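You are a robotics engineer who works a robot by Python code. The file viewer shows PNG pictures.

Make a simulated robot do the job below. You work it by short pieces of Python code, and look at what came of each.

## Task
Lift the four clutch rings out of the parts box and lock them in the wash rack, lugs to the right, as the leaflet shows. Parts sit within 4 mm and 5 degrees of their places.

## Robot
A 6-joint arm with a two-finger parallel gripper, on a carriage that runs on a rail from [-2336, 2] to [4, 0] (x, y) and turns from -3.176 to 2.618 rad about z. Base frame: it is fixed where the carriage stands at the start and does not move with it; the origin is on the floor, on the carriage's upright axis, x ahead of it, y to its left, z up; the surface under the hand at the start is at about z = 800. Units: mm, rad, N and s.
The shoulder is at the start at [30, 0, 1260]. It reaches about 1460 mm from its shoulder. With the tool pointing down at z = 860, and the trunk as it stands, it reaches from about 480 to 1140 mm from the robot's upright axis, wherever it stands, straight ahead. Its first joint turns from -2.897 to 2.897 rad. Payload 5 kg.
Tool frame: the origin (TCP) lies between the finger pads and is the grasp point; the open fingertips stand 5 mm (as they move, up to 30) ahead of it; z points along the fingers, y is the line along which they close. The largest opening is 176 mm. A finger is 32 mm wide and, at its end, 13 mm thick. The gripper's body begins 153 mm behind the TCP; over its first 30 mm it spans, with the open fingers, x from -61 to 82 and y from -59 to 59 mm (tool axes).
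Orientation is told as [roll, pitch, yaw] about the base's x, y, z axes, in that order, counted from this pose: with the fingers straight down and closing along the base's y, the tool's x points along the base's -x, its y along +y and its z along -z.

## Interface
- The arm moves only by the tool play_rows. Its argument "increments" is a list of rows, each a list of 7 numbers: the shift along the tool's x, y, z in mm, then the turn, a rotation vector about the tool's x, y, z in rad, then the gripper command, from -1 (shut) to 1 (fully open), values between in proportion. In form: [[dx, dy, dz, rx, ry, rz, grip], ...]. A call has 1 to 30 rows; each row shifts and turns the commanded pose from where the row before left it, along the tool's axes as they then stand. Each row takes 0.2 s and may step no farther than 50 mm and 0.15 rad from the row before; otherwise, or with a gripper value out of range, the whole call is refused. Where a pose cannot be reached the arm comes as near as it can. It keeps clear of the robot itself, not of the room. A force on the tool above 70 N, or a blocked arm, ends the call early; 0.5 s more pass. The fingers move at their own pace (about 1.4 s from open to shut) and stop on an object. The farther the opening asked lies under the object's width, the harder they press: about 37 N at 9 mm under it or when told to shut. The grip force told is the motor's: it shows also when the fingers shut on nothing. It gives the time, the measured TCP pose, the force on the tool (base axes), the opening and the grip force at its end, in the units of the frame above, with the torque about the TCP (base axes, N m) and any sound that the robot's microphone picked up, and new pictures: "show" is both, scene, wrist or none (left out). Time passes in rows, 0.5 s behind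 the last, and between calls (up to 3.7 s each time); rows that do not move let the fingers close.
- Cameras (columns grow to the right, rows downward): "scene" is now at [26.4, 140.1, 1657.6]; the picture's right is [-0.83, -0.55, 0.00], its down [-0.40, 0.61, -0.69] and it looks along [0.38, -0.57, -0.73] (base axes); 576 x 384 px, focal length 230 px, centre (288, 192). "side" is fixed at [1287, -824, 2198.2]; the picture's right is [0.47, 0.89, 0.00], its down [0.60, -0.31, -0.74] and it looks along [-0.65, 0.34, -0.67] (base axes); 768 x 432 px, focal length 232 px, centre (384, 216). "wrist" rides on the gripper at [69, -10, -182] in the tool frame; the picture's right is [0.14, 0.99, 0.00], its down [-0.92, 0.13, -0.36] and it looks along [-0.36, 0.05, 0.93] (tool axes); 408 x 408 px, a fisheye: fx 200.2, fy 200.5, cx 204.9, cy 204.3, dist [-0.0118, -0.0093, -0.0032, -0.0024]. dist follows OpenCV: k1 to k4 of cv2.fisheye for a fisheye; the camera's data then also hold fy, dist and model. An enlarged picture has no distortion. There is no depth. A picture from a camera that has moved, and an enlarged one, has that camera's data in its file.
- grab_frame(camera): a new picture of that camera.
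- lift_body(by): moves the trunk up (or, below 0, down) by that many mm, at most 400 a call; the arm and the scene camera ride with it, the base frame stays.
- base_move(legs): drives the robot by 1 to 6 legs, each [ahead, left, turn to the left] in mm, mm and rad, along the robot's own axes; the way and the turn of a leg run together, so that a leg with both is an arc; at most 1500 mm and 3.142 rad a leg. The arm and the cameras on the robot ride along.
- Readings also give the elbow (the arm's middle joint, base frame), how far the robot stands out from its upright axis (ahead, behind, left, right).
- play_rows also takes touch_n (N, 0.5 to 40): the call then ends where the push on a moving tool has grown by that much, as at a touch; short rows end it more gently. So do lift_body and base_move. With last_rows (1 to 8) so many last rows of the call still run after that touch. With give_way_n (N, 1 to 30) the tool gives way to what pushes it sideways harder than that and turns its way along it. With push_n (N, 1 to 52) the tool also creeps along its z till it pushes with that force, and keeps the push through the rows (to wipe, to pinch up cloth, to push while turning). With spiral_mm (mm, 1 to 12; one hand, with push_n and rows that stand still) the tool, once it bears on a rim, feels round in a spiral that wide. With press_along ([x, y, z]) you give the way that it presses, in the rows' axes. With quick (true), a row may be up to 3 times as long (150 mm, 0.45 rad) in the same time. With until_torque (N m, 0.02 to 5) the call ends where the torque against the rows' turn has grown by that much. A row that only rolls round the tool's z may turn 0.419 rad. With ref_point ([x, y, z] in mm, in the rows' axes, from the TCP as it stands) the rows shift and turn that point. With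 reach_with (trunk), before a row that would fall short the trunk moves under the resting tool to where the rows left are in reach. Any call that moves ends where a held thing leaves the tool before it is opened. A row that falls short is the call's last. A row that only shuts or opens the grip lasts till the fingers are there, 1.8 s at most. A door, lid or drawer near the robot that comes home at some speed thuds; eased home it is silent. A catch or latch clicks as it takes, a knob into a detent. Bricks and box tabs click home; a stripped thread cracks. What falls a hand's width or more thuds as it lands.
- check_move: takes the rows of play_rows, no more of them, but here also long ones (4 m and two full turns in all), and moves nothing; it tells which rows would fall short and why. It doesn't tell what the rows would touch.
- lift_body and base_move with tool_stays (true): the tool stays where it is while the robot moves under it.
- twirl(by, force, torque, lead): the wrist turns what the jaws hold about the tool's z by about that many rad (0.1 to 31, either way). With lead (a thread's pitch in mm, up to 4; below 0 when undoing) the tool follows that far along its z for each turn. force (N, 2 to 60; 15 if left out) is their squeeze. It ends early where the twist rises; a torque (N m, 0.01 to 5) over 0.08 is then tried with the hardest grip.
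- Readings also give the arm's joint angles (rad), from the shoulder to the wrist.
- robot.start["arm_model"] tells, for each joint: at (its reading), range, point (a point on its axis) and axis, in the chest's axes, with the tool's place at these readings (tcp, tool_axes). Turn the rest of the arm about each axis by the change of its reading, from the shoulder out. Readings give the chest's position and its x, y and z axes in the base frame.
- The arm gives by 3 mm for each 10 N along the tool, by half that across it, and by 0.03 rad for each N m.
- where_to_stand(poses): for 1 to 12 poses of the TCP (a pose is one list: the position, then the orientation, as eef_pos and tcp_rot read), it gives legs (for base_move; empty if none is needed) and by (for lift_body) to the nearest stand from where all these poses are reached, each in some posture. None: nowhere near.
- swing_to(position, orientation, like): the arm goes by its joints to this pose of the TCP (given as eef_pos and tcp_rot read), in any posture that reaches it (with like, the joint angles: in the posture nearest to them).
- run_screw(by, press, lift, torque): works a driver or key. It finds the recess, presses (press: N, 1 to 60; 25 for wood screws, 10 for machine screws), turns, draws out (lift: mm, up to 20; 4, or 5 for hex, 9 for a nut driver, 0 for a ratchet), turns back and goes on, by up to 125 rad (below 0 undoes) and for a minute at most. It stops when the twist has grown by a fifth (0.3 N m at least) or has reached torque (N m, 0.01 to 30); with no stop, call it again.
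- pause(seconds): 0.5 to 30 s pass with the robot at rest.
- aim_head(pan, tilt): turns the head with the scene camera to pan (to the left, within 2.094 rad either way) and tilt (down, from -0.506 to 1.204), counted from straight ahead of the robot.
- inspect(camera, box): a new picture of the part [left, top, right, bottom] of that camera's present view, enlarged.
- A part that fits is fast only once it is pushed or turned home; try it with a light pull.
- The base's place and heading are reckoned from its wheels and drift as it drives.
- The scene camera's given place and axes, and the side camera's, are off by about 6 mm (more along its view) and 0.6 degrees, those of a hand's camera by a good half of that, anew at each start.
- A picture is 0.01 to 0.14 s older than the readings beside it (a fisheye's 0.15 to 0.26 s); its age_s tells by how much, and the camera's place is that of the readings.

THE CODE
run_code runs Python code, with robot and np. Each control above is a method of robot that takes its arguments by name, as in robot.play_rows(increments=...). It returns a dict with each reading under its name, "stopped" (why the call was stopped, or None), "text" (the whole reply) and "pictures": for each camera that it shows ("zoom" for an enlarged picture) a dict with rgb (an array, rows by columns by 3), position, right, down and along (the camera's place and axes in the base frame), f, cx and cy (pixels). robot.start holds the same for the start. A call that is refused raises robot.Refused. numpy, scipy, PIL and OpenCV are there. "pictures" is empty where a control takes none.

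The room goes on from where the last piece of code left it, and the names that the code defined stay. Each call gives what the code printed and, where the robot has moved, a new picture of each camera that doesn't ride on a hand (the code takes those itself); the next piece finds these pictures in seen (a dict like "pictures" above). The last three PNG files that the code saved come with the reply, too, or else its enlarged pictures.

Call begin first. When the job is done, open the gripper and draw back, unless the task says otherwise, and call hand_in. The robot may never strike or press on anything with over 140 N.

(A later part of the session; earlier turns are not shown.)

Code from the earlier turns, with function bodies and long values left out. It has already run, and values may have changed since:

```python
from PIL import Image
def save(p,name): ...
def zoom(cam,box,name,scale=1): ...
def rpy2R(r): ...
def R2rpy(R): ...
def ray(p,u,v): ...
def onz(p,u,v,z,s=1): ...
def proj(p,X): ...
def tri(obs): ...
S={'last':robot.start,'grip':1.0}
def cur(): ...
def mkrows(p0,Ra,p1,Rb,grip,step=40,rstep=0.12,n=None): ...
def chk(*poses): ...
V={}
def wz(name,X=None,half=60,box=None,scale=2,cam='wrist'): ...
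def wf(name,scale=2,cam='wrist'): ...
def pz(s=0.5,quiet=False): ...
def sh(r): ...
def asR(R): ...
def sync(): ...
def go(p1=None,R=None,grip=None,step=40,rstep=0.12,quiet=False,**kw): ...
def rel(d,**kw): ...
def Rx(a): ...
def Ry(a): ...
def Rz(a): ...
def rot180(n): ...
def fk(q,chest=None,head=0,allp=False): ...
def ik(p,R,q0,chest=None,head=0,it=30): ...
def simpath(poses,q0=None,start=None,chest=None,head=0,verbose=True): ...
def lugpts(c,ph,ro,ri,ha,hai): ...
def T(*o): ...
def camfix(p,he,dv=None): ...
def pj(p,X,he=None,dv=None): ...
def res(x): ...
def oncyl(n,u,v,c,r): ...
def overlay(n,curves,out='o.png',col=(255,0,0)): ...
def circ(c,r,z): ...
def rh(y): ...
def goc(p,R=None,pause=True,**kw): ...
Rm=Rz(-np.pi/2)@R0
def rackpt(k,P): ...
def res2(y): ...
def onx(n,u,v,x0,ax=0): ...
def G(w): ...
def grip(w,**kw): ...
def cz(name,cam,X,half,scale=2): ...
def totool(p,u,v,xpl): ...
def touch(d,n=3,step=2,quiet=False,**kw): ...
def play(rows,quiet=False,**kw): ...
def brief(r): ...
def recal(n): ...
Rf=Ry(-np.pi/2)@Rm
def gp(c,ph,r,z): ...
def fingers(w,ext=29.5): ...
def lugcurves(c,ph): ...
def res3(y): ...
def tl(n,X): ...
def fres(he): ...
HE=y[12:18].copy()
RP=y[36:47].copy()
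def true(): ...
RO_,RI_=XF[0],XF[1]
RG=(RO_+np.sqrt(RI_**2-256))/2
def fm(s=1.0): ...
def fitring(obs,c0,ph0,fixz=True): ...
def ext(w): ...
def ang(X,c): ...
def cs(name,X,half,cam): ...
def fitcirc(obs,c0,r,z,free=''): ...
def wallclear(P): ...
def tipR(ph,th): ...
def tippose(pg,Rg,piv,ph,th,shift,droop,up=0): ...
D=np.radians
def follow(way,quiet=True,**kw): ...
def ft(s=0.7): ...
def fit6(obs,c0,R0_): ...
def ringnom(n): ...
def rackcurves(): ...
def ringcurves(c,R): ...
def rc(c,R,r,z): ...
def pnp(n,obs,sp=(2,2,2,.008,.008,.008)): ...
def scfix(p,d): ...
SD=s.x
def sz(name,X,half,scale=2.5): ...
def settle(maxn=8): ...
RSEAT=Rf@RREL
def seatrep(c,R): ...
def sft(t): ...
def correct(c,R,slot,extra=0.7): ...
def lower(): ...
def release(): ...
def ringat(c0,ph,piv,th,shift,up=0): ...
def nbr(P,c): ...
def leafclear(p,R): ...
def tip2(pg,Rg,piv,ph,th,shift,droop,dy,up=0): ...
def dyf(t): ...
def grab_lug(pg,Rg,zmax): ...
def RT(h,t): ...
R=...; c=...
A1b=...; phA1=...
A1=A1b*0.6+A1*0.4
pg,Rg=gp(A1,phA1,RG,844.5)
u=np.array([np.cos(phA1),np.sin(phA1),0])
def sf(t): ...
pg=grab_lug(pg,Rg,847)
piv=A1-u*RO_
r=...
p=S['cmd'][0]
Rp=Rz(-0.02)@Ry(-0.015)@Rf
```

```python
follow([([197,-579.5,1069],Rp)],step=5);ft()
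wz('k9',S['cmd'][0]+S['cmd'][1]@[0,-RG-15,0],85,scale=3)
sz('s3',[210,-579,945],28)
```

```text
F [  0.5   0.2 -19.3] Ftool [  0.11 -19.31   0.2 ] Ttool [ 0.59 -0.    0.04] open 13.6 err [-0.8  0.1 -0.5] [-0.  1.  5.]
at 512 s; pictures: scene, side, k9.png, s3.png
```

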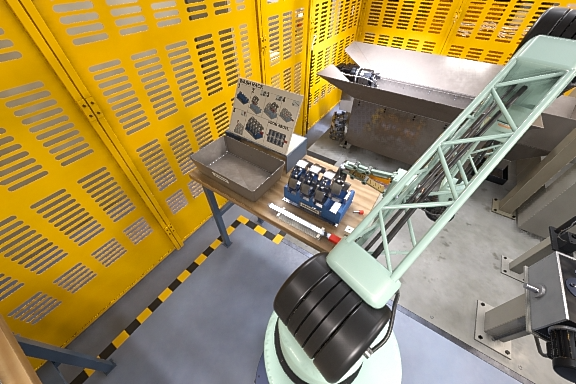

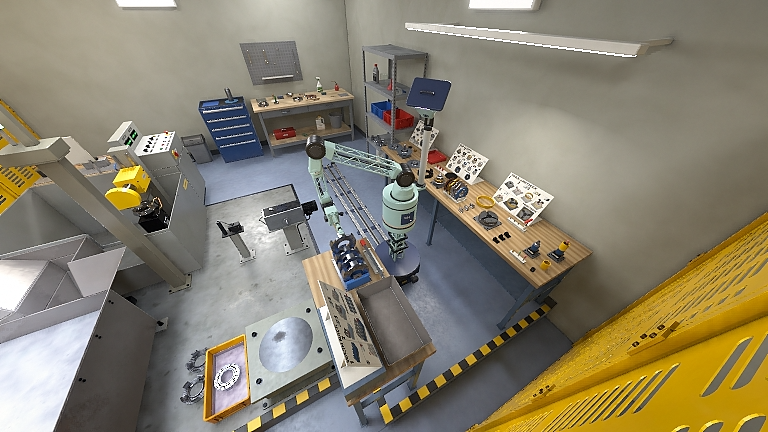

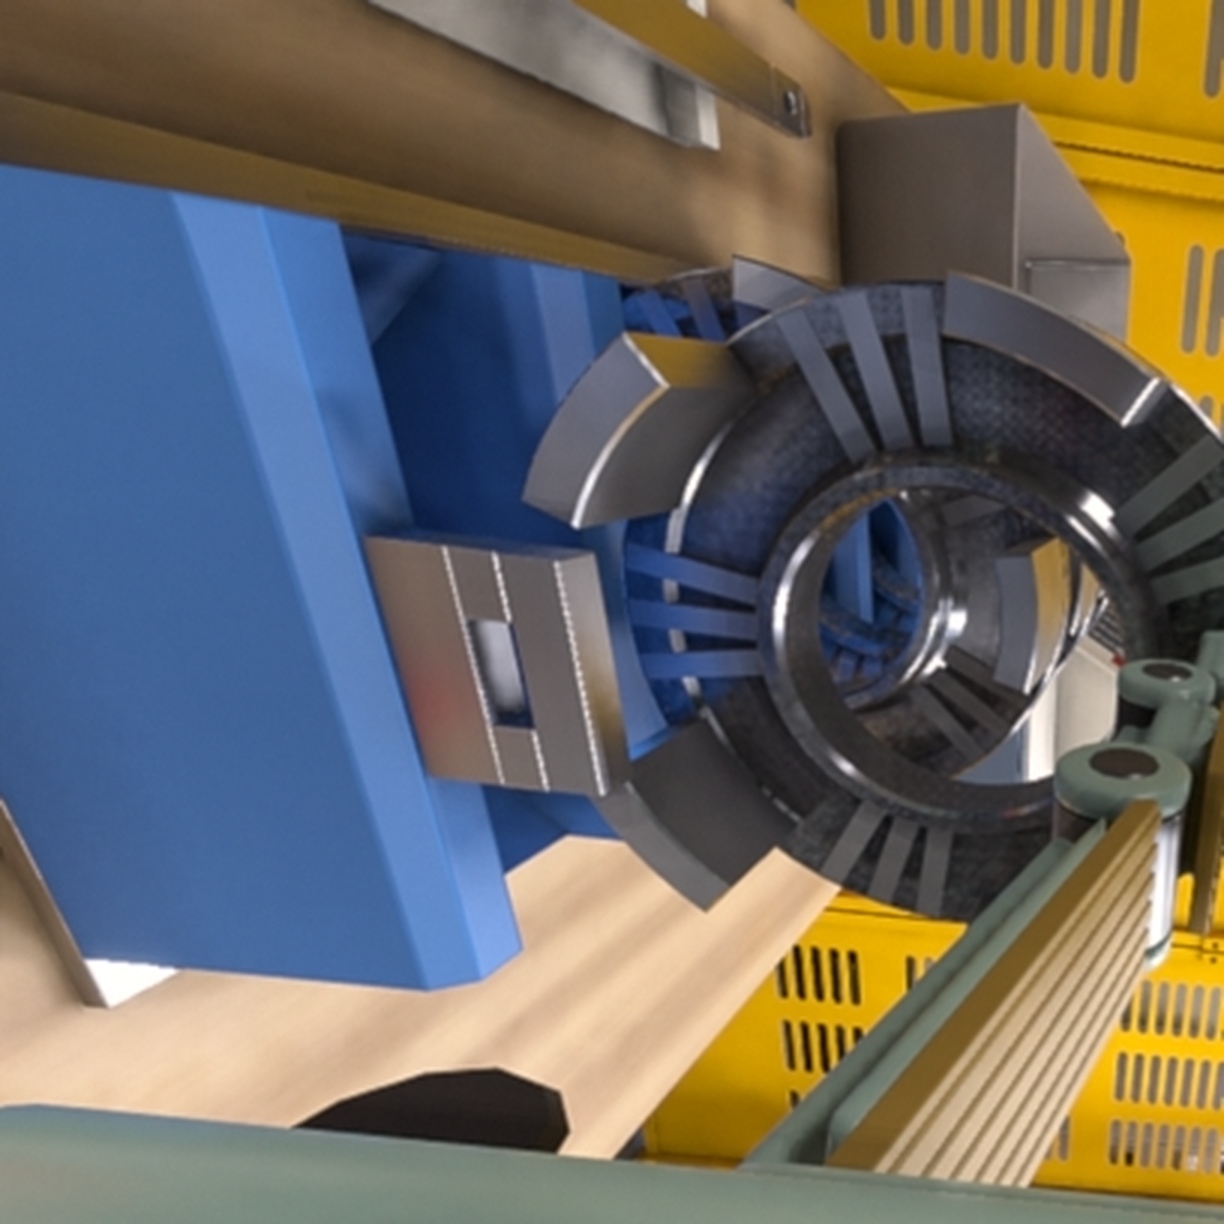

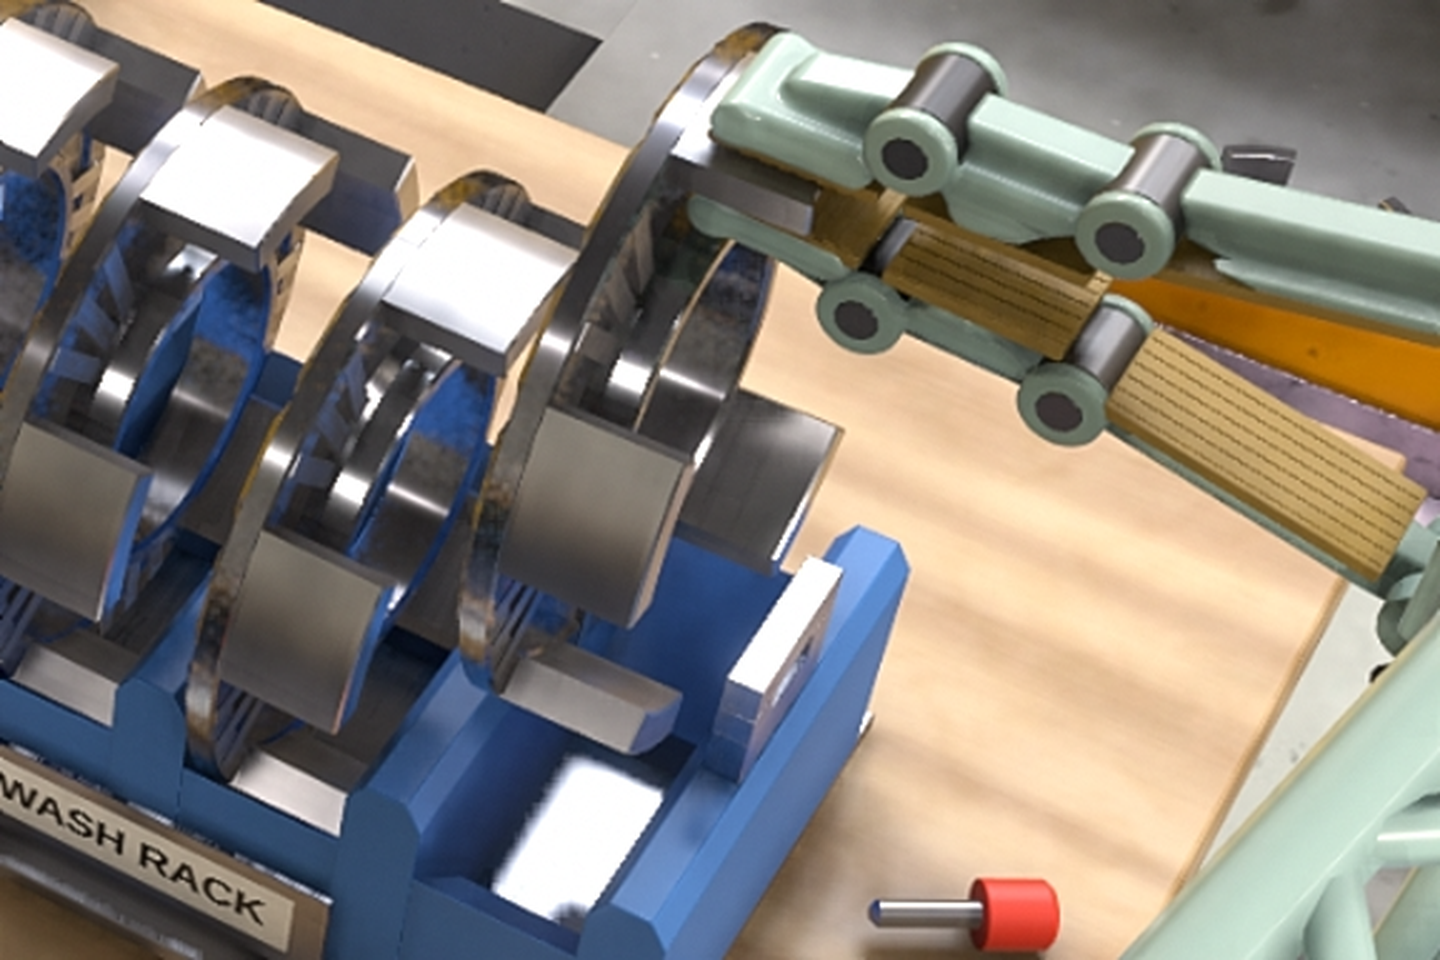

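```python
V['k9']['dv']=pnp('k9',{'0Nm':(260,207),'0Np':(337,222),'0Fm':(481,980),'0Fp':(522,947),'1Np':(619,279),'1Nm':(582,272),'RNm':(555,561),'RNp':(594,553),'RFm':(605,796),'RFp':(632,776)})
c,R=fit6({'k9':[(625,333),(523,498),(669,386),(577,528),(949,272),(944,332),(1159,379),(1124,427),(706,911),(733,887)],'s3':[(684,462),(632,628),(843,429),(631,753),(647,715),(682,692)]},*ringnom('k9'));seatrep(c,R)
correct(c,R,4,1.2);lower()
settle();print(S['cmd'][0])
assert 984<S['cmd'][0][2]<990
p=release()
wz('c1',[p[0]+9,-579.7,930],70,scale=3);sz('s3',[300,-579,910],42)
```

```text
dv [-2.28  0.74 -1.74] [-0.83  0.58 -2.95] res [ 1.  0.  1.  0.  1.  1.  2.  2. -1. -1.  0. -1. -0. -1. -2. -1. -4. -0. -0.  1.]
centre [ 197.07 -580.67  985.79] axis [-1.   -0.01  0.02] tilt 89.0 rms 2.1 | in tool: c [ -0.75 -83.6   -3.23] rot deg [1.84 1.51 0.08]
seat: centre [ 197.07 -580.67  985.79] rot deg [0.37 0.97 0.41]
shift [-2.13  1.84 -0.02] rot [-0.37 -0.97 -0.41]
  F [ -0.5  -0.6 -19.4] Ftool [ -0.57 -19.38  -1.07] Ttool [0.62 0.02 0.06] open 13.6 err [ 0.  -0.4 -0.7] [2. 1. 4.]
t 518.3 pos [194.0, -579.4, 999.3] err [-0.9 -1.7 -0.7] [4. 2. 1.] F [-0.3, 1.1, -19.5] T [0.05, 0.67, -0.02] open 13.6 gf 37.2 stop None
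  F [ -0.1  -0.2 -19.6] Ftool [ -0.16 -19.59  -0.69] Ttool [ 0.63  0.   -0.01] open 13.6 err [-0.9 -1.9 -0.6] [2. 1. 4.]
t 521.8 pos [195.1, -578.6, 989.5] err [ 0.2 -0.9 -0.6] [ 7. -1.  3.] F [-1.0, 1.5, -16.9] T [0.01, 0.56, 0.05] open 13.6 gf 36.5 stop stopped in row 12: the force on the tool changed by as much as was ask
  F [ -1.1   1.4 -16.2] Ftool [  1.36 -16.15  -1.7 ] Ttool [0.55 0.12 0.08] open 13.6 err [ 0.1 -1.  -0.6] [-3.  3.  7.]
[ 194.87 -577.66  990.07]
  F [ -0.7   2.5 -11.6] Ftool [  2.48 -11.56  -1.18] Ttool [0.45 0.07 0.12] open 13.6 err [-0.  -1.3  0.3] [-4.  2.  6.]
  F [-1.4 -3.2 -8. ] Ftool [-3.23 -7.94 -1.64] Ttool [0.33 0.07 0.14] open 13.6 err [ 0.  -1.   2.5] [-9. -0.  5.]
  F [-1.2 -0.5 -1.7] Ftool [-0.53 -1.64 -1.26] Ttool [0.14 0.26 0.05] open 13.6 err [-0.3 -0.4  3.3] [-13.  -0.   7.]
[ 194.49 -577.52  987.07]
  F [ 0.1 -0.3  0.9] Ftool [-0.3   0.89  0.14] Ttool [-0.01  0.02 -0.01] open 19.1 err [-1.2 -0.2  1.5] [-2.  1. -2.]
  F [ 1.  -0.1  0.8] Ftool [-0.08  0.76  1.03] Ttool [-0.02 -0.    0.01] open 27.2 err [-1.2 -0.2  1.5] [-2.  1. -2.]
  F [ 0.4  0.2 -0.7] Ftool [ 0.2  -0.69  0.41] Ttool [ 0.03  0.02 -0.05] open 27.2 err [ 1.  -1.4 -2. ] [ 1. -3.  3.]
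t 533.9 pos [153.7, -578.0, 990.9] err [ 1.2 -0.5 -1.2] [ 3.  1. -3.] F [-0.2, -1.7, -1.3] T [-0.01, -0.03, 0.08] open 27.2 gf 0.0 stop None
t 535.3 pos [140.0, -577.7, 1037.4] err [ 0.5 -0.2  0.3] [1. 4. 2.] F [-0.5, -0.3, 0.1] T [-0.01, 0.05, 0.09] open 27.2 gf 0.0 stop None
at 536 s; pictures: scene, side, c1.png, s3.png
```

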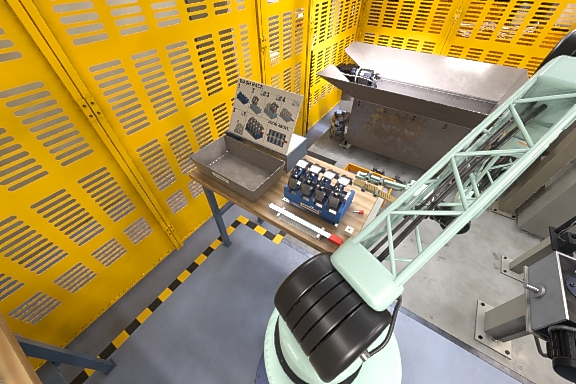

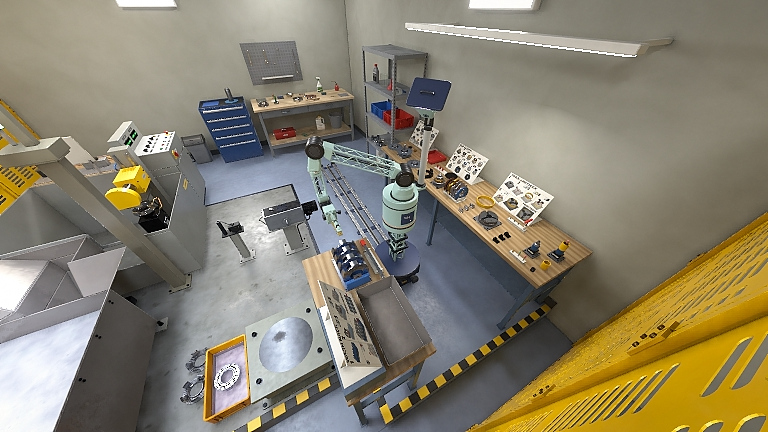

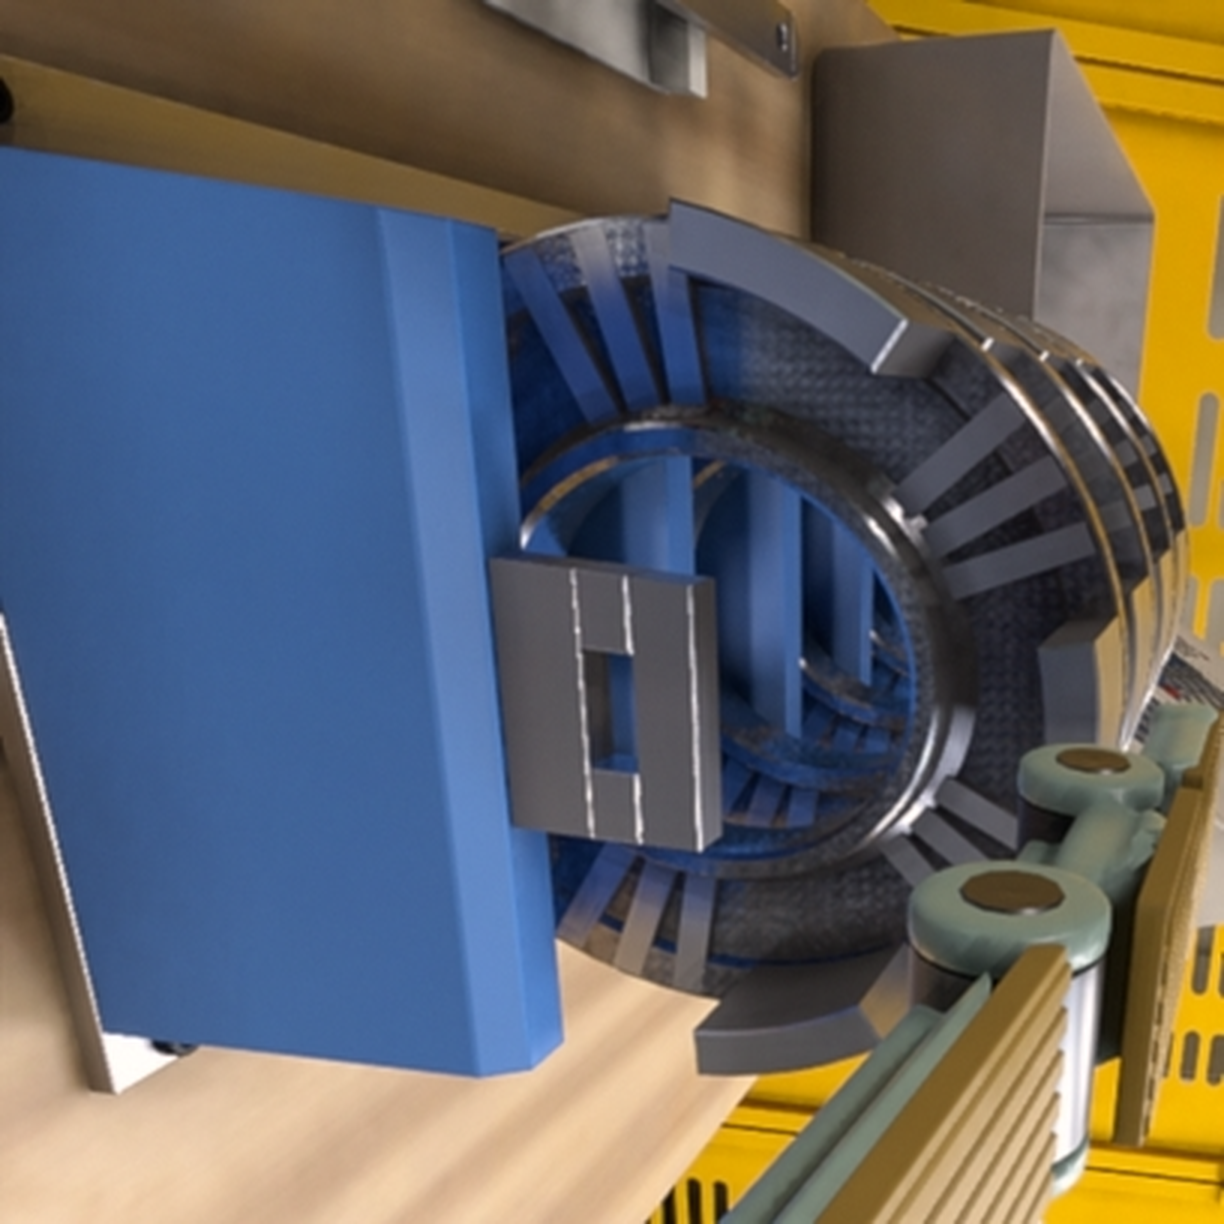

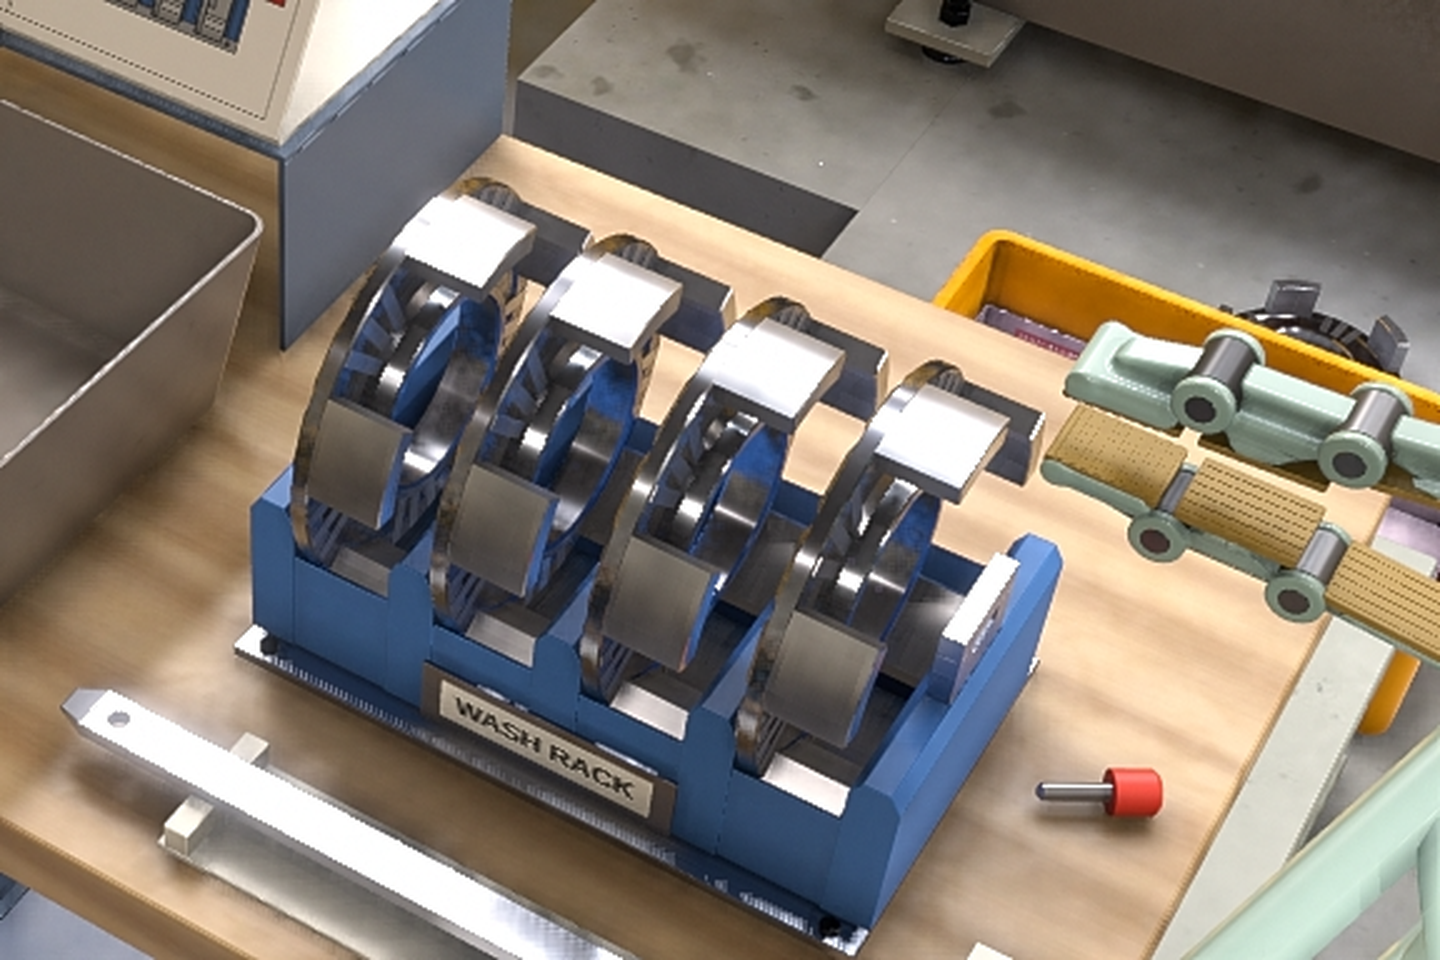

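```python
V['c1']['dv']=pnp('c1',{'0Nm':(450,220),'0Np':(495,230),'0Fm':(529,1071),'0Fp':(563,1041),'RNm':(691,584),'RNp':(714,578),'RFm':(699,852),'RFp':(722,835)})
c,R=fit6({'c1':[(670,199),(669,264),(906,320),(872,373),(1090,644),(1039,646),(697,1071),(696,1030),(881,1043),(859,1003)],'s3':[(960,487),(1009,419),(873,651),(843,742),(885,650)]},[195,-579.7,908],RSEAT);seatrep(c,R)
print('eye slot outer',[onx('c1',u_,v_,RP[0]-RP[8]-RP[9]/2) for u_,v_ in[(582,649),(633,655),(590,768),(638,774)]])
follow([([120,-579,1130],Rf),([200,-560,1150],Ry(-0.8)@Rm),([230,-520,1120],Rm)],step=30,rstep=0.1)
goc([200,-500,1040],Rm,grip=G(70))
wz('bar2a',[140,-410,825],36,scale=3)
goc([440,-490,1040],Rm)
wz('bar2b',[460,-410,825],32,scale=3)
Image.open('bar1a.png').save('bar1a.png')
```

```text
dv [-2.11  0.09 -0.79] [-1.5  -0.97  0.47] res [ 1. -2.  2. -1.  2.  0.  1.  1. -2.  2. -1.  1. -1. -0. -2.  0.]
centre [ 196.37 -579.38  907.13] axis [-1.    0.   -0.01] tilt 90.7 rms 2.1 | in tool: c [  -1.48 -129.26   53.93] rot deg [-0.67 -0.41  0.27]
seat: centre [ 196.37 -579.38  907.13] rot deg [ 0.15 -0.69 -0.25]
eye slot outer [array([ 176.65, -568.41,  903.63]), array([ 176.65, -568.21,  912.78]), array([ 176.65, -591.18,  903.63]), array([ 176.65, -591.1 ,  912.55])]
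t 541.5 pos [200.9, -501.3, 1040.1] err [ 0.9 -1.3  0.1] [-1.  2. -1.] F [-0.5, -0.3, -0.2] T [0.06, 0.02, 0.02] open 70.0 gf 0.1 stop None
t 544.0 pos [440.9, -491.2, 1040.6] err [ 0.9 -1.2  0.6] [-1. 17. -1.] F [-0.7, -0.1, 0.3] T [-0.06, -0.04, 0.01] open 70.0 gf 0.0 stop None
at 545 s; pictures: scene, side, bar2a.png, bar2b.png, bar1a.png
```

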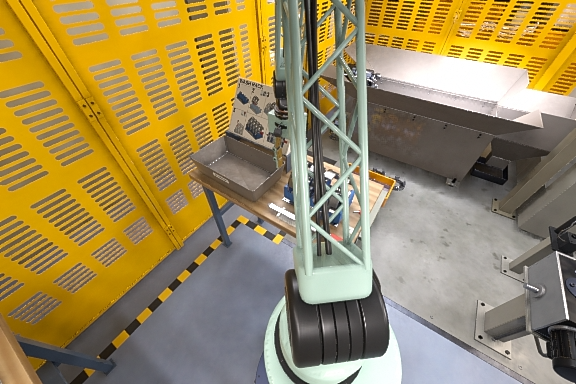

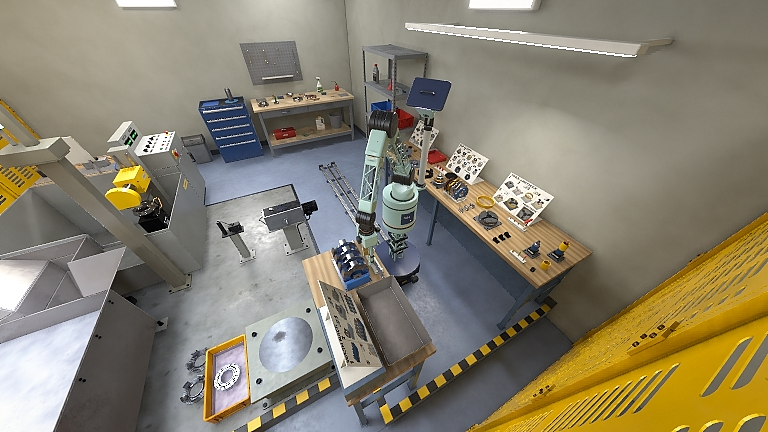

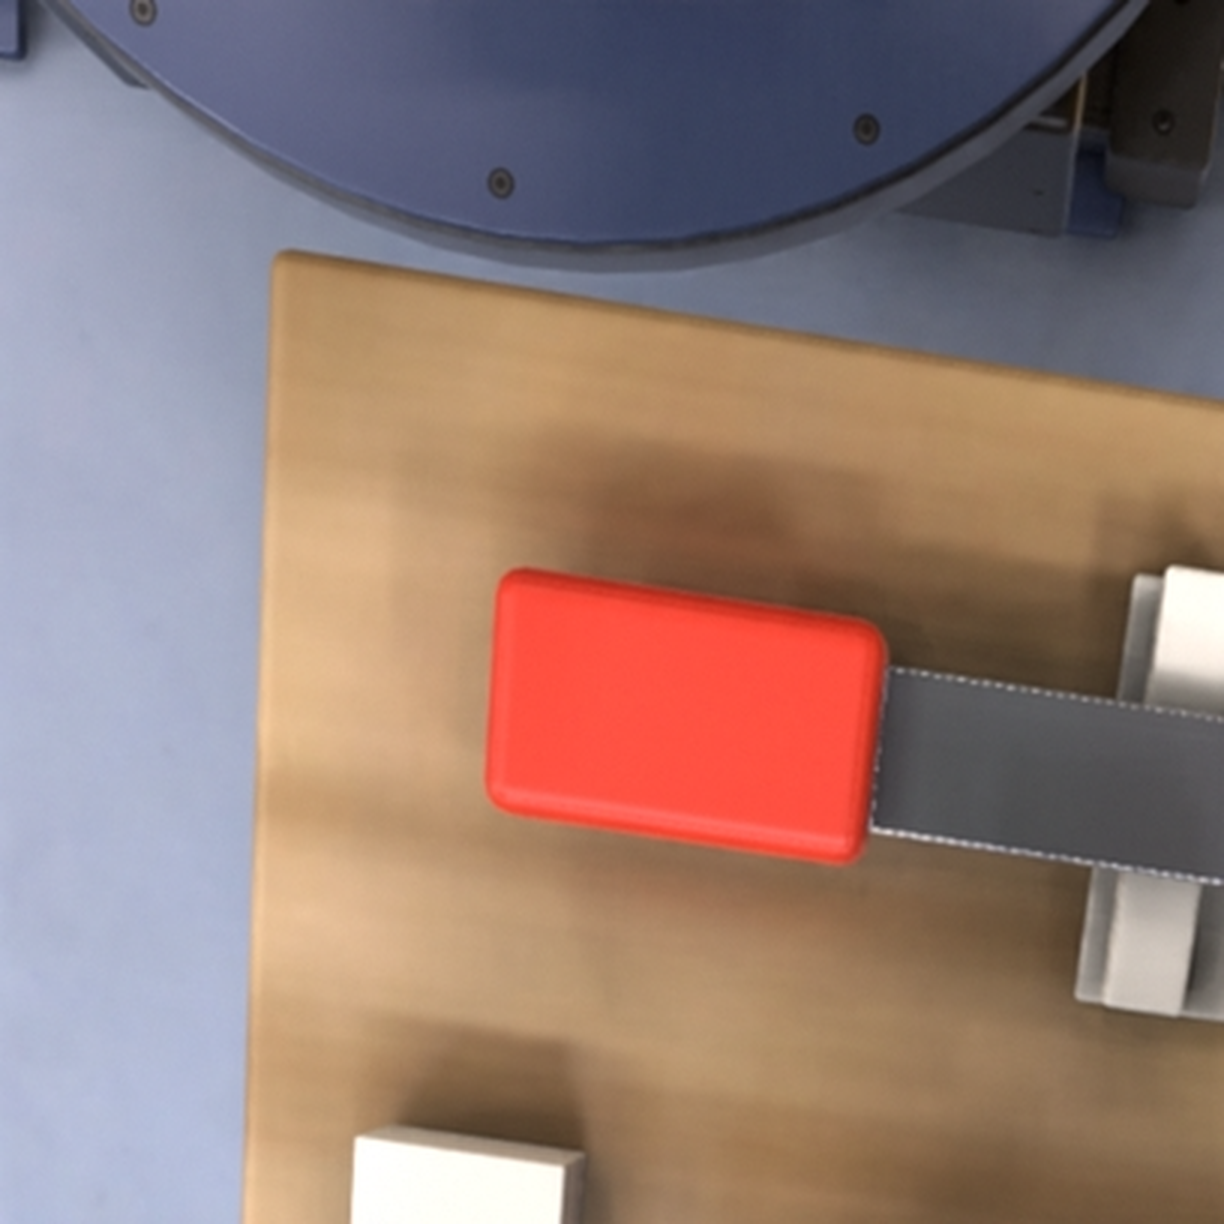

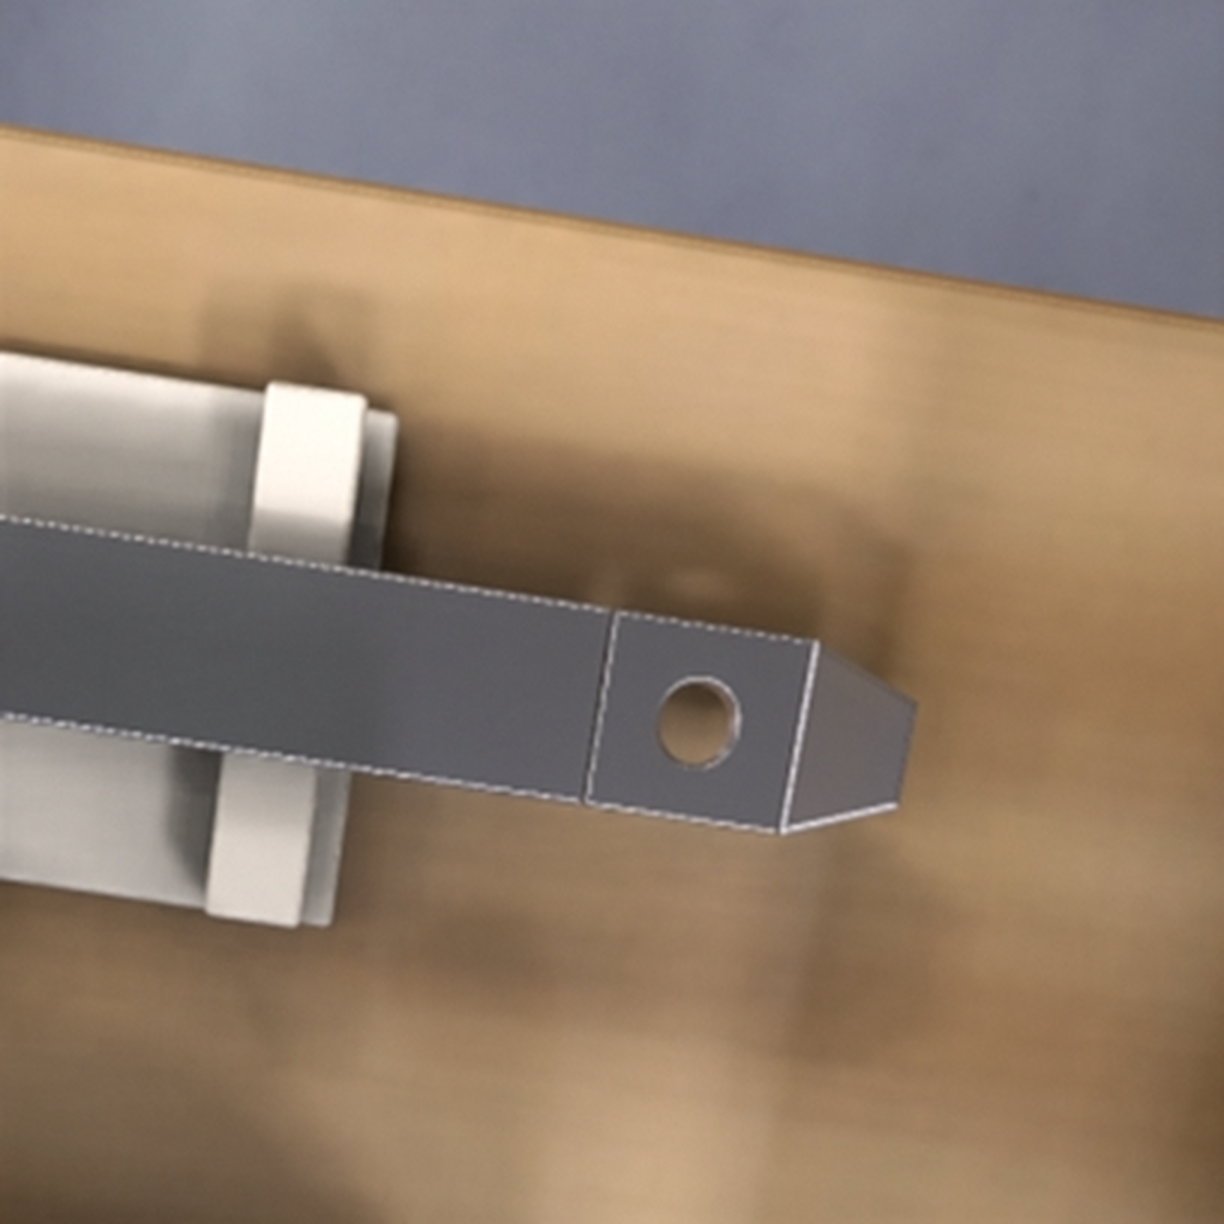

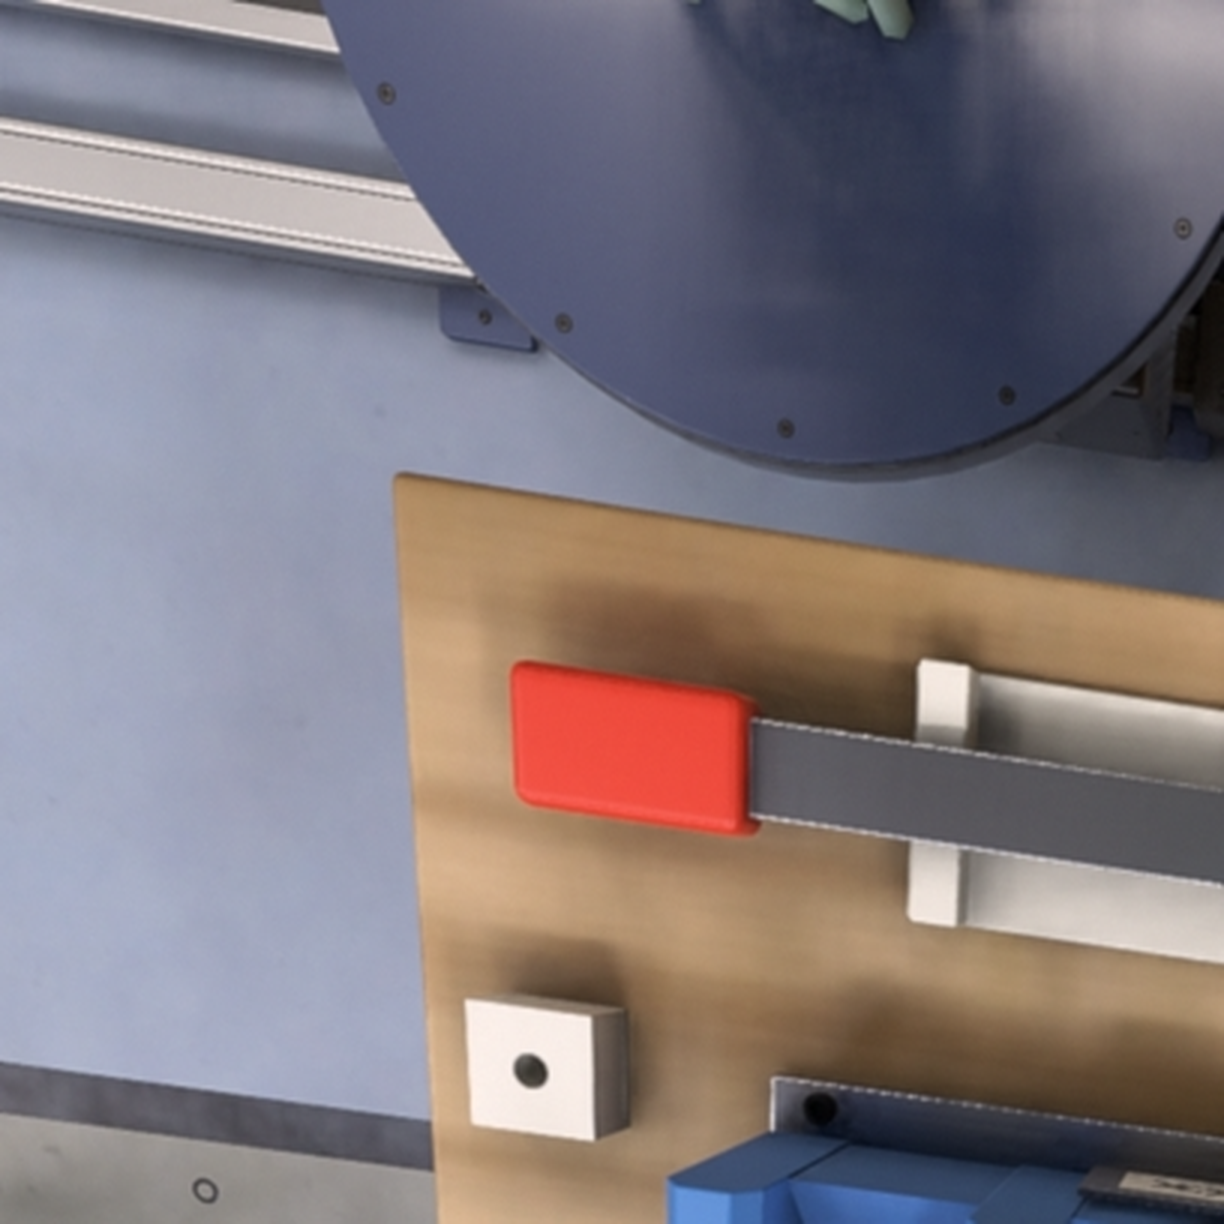

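```python
for n in('bar1a','bar1b'):V[n]['dv']=V['r2a']['dv']
print('tip base N',T(('bar2b',817,641),('r3a',876,193)),'F',T(('bar2b',782,832),('r3a',849,288)))
print('seam N',T(('bar2b',615,611),('r3a',795,177)),'F',T(('bar2b',587,802),('r3a',773,274)))
print('tip N',T(('bar2b',918,704),('r3a',906,232)),'F',T(('bar2b',898,806),('r3a',892,282)))
print('hole',T(('bar2b',699,722),('r3a',822,232)))
print('root N',T(('bar2a',889,667),('bar1a',750,718),('r3b',643,153)),'F',T(('bar2a',872,829),('bar1a',750,817),('r3b',642,250)))
print('handle top corners',T(('bar2a',509,577),('bar1a',517,666),('r3b',455,88)),T(('bar2a',497,792),('bar1a',520,796),('r3b',458,210)),T(('bar2a',870,629),('bar1a',738,695),('r3b',627,118)),T(('bar2a',852,838),('bar1a',735,822),('r3b',627,240)))
print('stand top',T(('bar2b',270,383),('r3a',657,82)),T(('bar2b',296,926),('r3a',632,354)))
zb=826
print('thick',onx('r3a',829,305,-420.5,1),onx('r3a',849,288,-420.5,1),onx('r3b',640,297,-423,1),onx('r3b',630,245,-423,1))
print('hole dia',np.linalg.norm(onz(camfix(V['bar2b'],HE),657,716,zb,3)-onz(camfix(V['bar2b'],HE),741,728,zb,3)))
print('table corner',onz(camfix(V['bar2a'],HE),275,250,800,3))
cz('s1','side',[-350,-700,700],60,1.8)
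Image.open('p1.png').save('p1.png')
```

```text
tip base N (array([ 484.57, -400.38,  827.19]), [0.24, 0.24]) F (array([ 484.39, -421.55,  827.72]), [0.28, 0.28])
seam N (array([ 460.5 , -400.37,  827.12]), [0.37, 0.37]) F (array([ 461.01, -421.54,  827.7 ]), [0.03, 0.03])
tip N (array([ 498.1 , -405.22,  823.78]), [0.43, 0.43]) F (array([ 497.97, -416.71,  824.44]), [0.39, 0.39])
hole (array([ 472.28, -410.85,  827.57]), [0.42, 0.42])
root N (array([ 170.7 , -399.78,  826.25]), [0.5, 0.49, 0.27]) F (array([ 170.97, -421.24,  826.86]), [0.73, 0.61, 0.22])
handle top corners (array([ 117.75, -396.31,  829.99]), [0.5, 0.36, 0.18]) (array([ 118.81, -423.98,  833.51]), [0.69, 0.64, 0.15]) (array([ 167.89, -395.49,  829.56]), [0.19, 0.56, 0.68]) (array([ 168.7 , -422.85,  832.3 ]), [0.59, 0.5, 0.33])
stand top (array([ 417.41, -381.52,  818.76]), [0.16, 0.16]) (array([ 428.32, -440.44,  818.92]), [0.26, 0.26])
thick [ 483.83 -420.5   817.83] [ 484.85 -420.5   826.04] [ 164.9  -423.    809.59] [ 168.73 -423.    830.68]
hole dia 10.091788680554531
table corner [  76.55 -356.28  800.  ]
at 545 s; pictures: s1.png, p1.png
```

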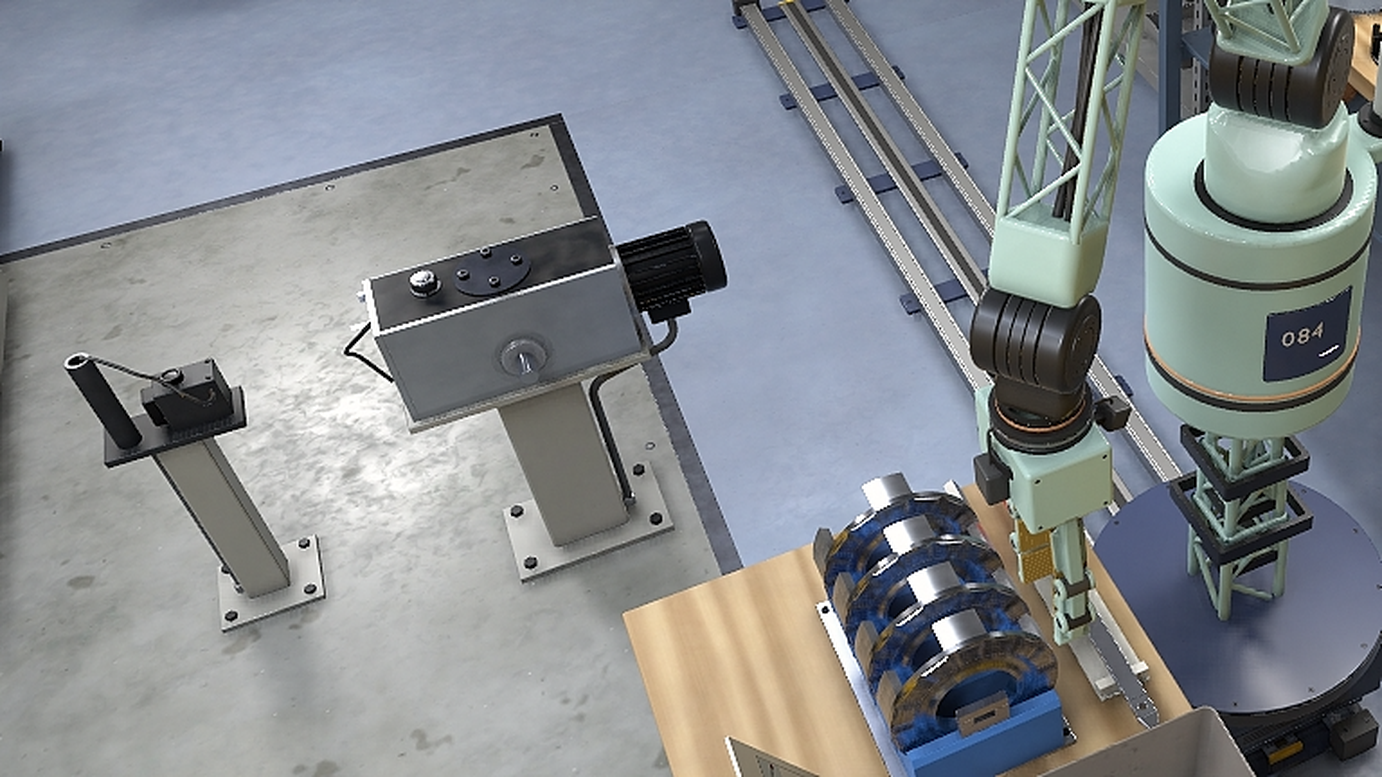

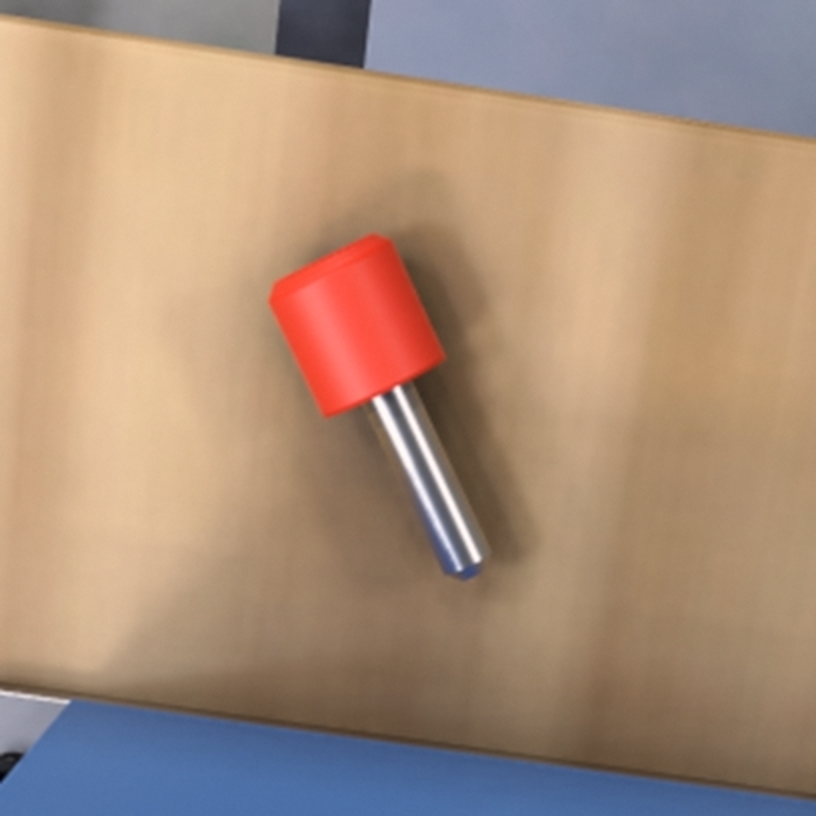

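```python
p=zoom('scene',[470,230,576,384],'m.png',2);p['s']=2;p['cam']='scene';V['m']=p
Rb=Rx(np.pi/2)@Rf;print(Rb)
simpath([([200,-520,1150],Rm),([100,-520,1130],Ry(-0.9)@Rm),([20,-480,1050],Rf),([0,-450,950],Rb),([30,-410.6,826],Rb),([140,-410.6,826],Rb),([140,-410.6,880],Rb),([-200,-420,908],Rb),([-200,-579.7,908],Rb),([146,-579.7,908],Rb)])
```

```text
[[-0.  0.  1.]
 [ 0. -1.  0.]
 [ 1.  0. -0.]]
  -> [ 200. -520. 1150.] q [1.25 0.34 2.24 0.   0.56 0.32] margin 0.32 min|q5| 0.45 maxjump 0.03 err 0.0000
  -> [ 100. -520. 1130.] q [ 1.92  0.57  2.31  1.05  1.01 -1.29] margin 0.23 min|q5| 0.52 maxjump 0.14 err 0.0000
  -> [  20. -480. 1050.] q [ 2.19  1.09  2.16  0.95  1.51 -1.66] margin 0.26 min|q5| 1.05 maxjump 0.05 err 0.0000
  -> [   0. -450.  950.] q [ 2.25  1.25  2.1   0.9   1.44 -0.16] margin 0.40 min|q5| 1.44 maxjump 0.05 err 0.0000
  -> [  30.  -410.6  826. ] q [ 2.25  1.47  2.03  0.92  1.35 -0.28] margin 0.48 min|q5| 1.35 maxjump 0.04 err 0.0000
  -> [ 140.  -410.6  826. ] q [ 2.07  1.5   2.14  1.13  1.34 -0.44] margin 0.43 min|q5| 1.33 maxjump 0.04 err 0.0000
  -> [ 140.  -410.6  880. ] q [ 2.07  1.41  2.22  1.12  1.34 -0.44] margin 0.35 min|q5| 1.34 maxjump 0.04 err 0.0000
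  -> [-200. -420.  908.] q [2.5  1.32 1.79 0.64 1.6  0.02] margin 0.36 min|q5| 1.34 maxjump 0.04 err 0.0000
  -> [-200.  -579.7  908. ] q [2.34 1.36 1.52 0.82 1.75 0.19] margin 0.26 min|q5| 1.62 maxjump 0.04 err 0.0000
  -> [ 146.  -579.7  908. ] q [ 1.93  1.32  1.97  1.22  1.52 -0.13] margin 0.28 min|q5| 1.52 maxjump 0.04 err 0.0000
at 545 s; pictures: m.png
```

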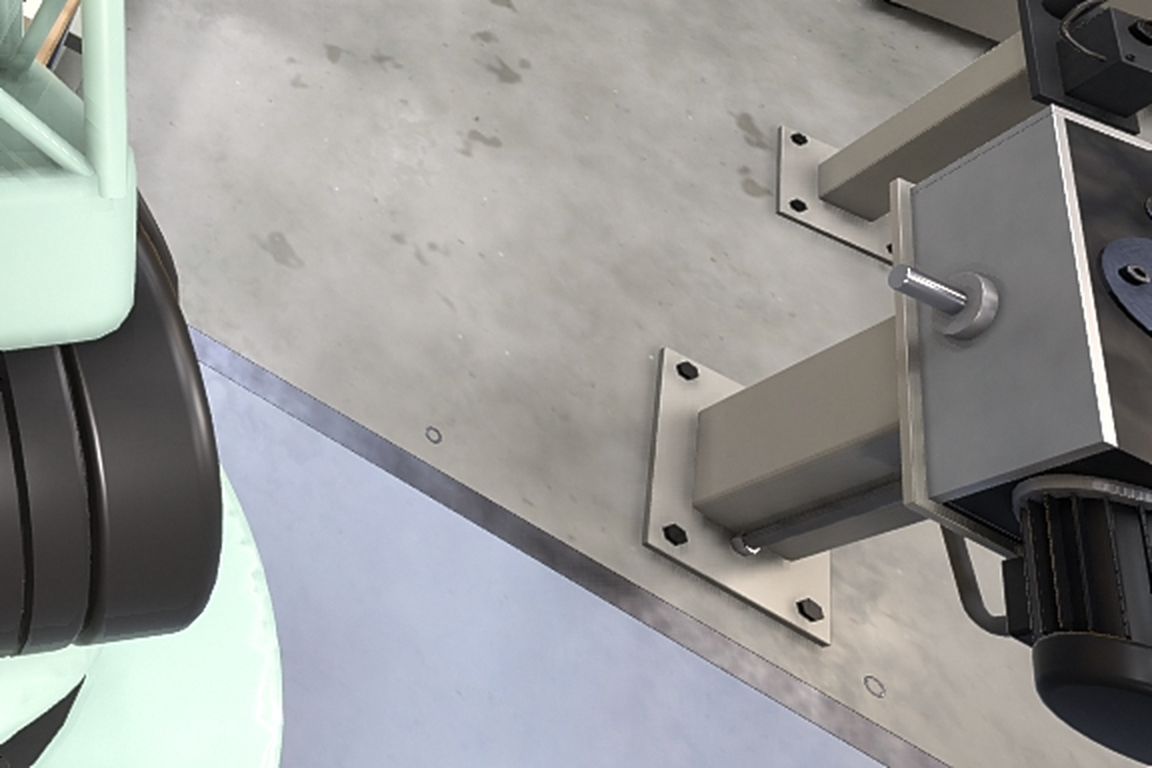

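```python
m=scfix(V['m'],SD);s1=V['s1']
for nm,a,b in[('top near',(1112,446),(619,264)),('top far',(1053,106),(381,335)),('shaft tip',(898,278),(532,376)),('base near',(905,503),(655,352)),('motor end',(1040,670),(722,288))]:
    print(nm,tri([(m,*a,2),(s1,*b,1.8)]))
```

```text
top near (array([-775.26, -722.44,  629.  ]), [1.67, 1.67])
top far (array([ -768.86, -1085.14,   633.68]), [1.9, 1.9])
shaft tip (array([-714.2 , -903.08,  508.88]), [0.49, 0.49])
base near (array([-753.8 , -709.63,  443.05]), [0.29, 0.29])
motor end (array([-792.07, -574.25,  508.16]), [5.09, 5.09])
at 545 s; pictures: none, as the robot has not moved
```

```python
follow([([400,-500,1130],Rm),([200,-520,1150],Rm),([100,-520,1130],Ry(-0.9)@Rm),([20,-480,1050],Rf),([0,-450,950],Rb)],step=30,rstep=0.1)
grip(50,quiet=True)
print(robot.check_move(increments=mkrows(*S['cmd'],[30,-410.6,826],Rb,S['grip'],n=3)+[[0,0,108,0,0,0,S['grip']]])['text'])
goc([30,-410.6,850],Rb,step=15);goc([70,-410.6,826],Rb,step=8)
wz('bh',[150,-410.6,824],42,scale=3);cz('s1','side',[100,-410,830],24,1.8)
def boxc(x0,x1,y0,y1,z0,z1): return [[[x,y0,z0],[x,y1,z0],[x,y1,z1],[x,y0,z1],[x,y0,z0]] for x in(x0,x1)]
overlay('bh',boxc(117,170.8,-426,-395,810.5,834.5)+boxc(170.8,484.5,-421.4,-400.2,818.8,826.8),'o.png',(0,255,0))
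```

```text
every row is in reach
t 556.7 pos [31.8, -411.6, 848.8] err [ 1.8 -1.  -1.2] [ 1. -6.  1.] F [0.0, 0.0, 0.2] T [0.01, 0.05, -0.03] open 49.8 gf 0.1 stop None
t 558.8 pos [73.3, -412.2, 826.3] err [ 3.3 -1.6  0.3] [ 2. -4.  1.] F [0.4, -0.2, -0.4] T [-0.02, -0.02, 0.04] open 49.8 gf 0.0 stop None
at 559 s; pictures: scene, side, bh.png, s1.png, o.png
```

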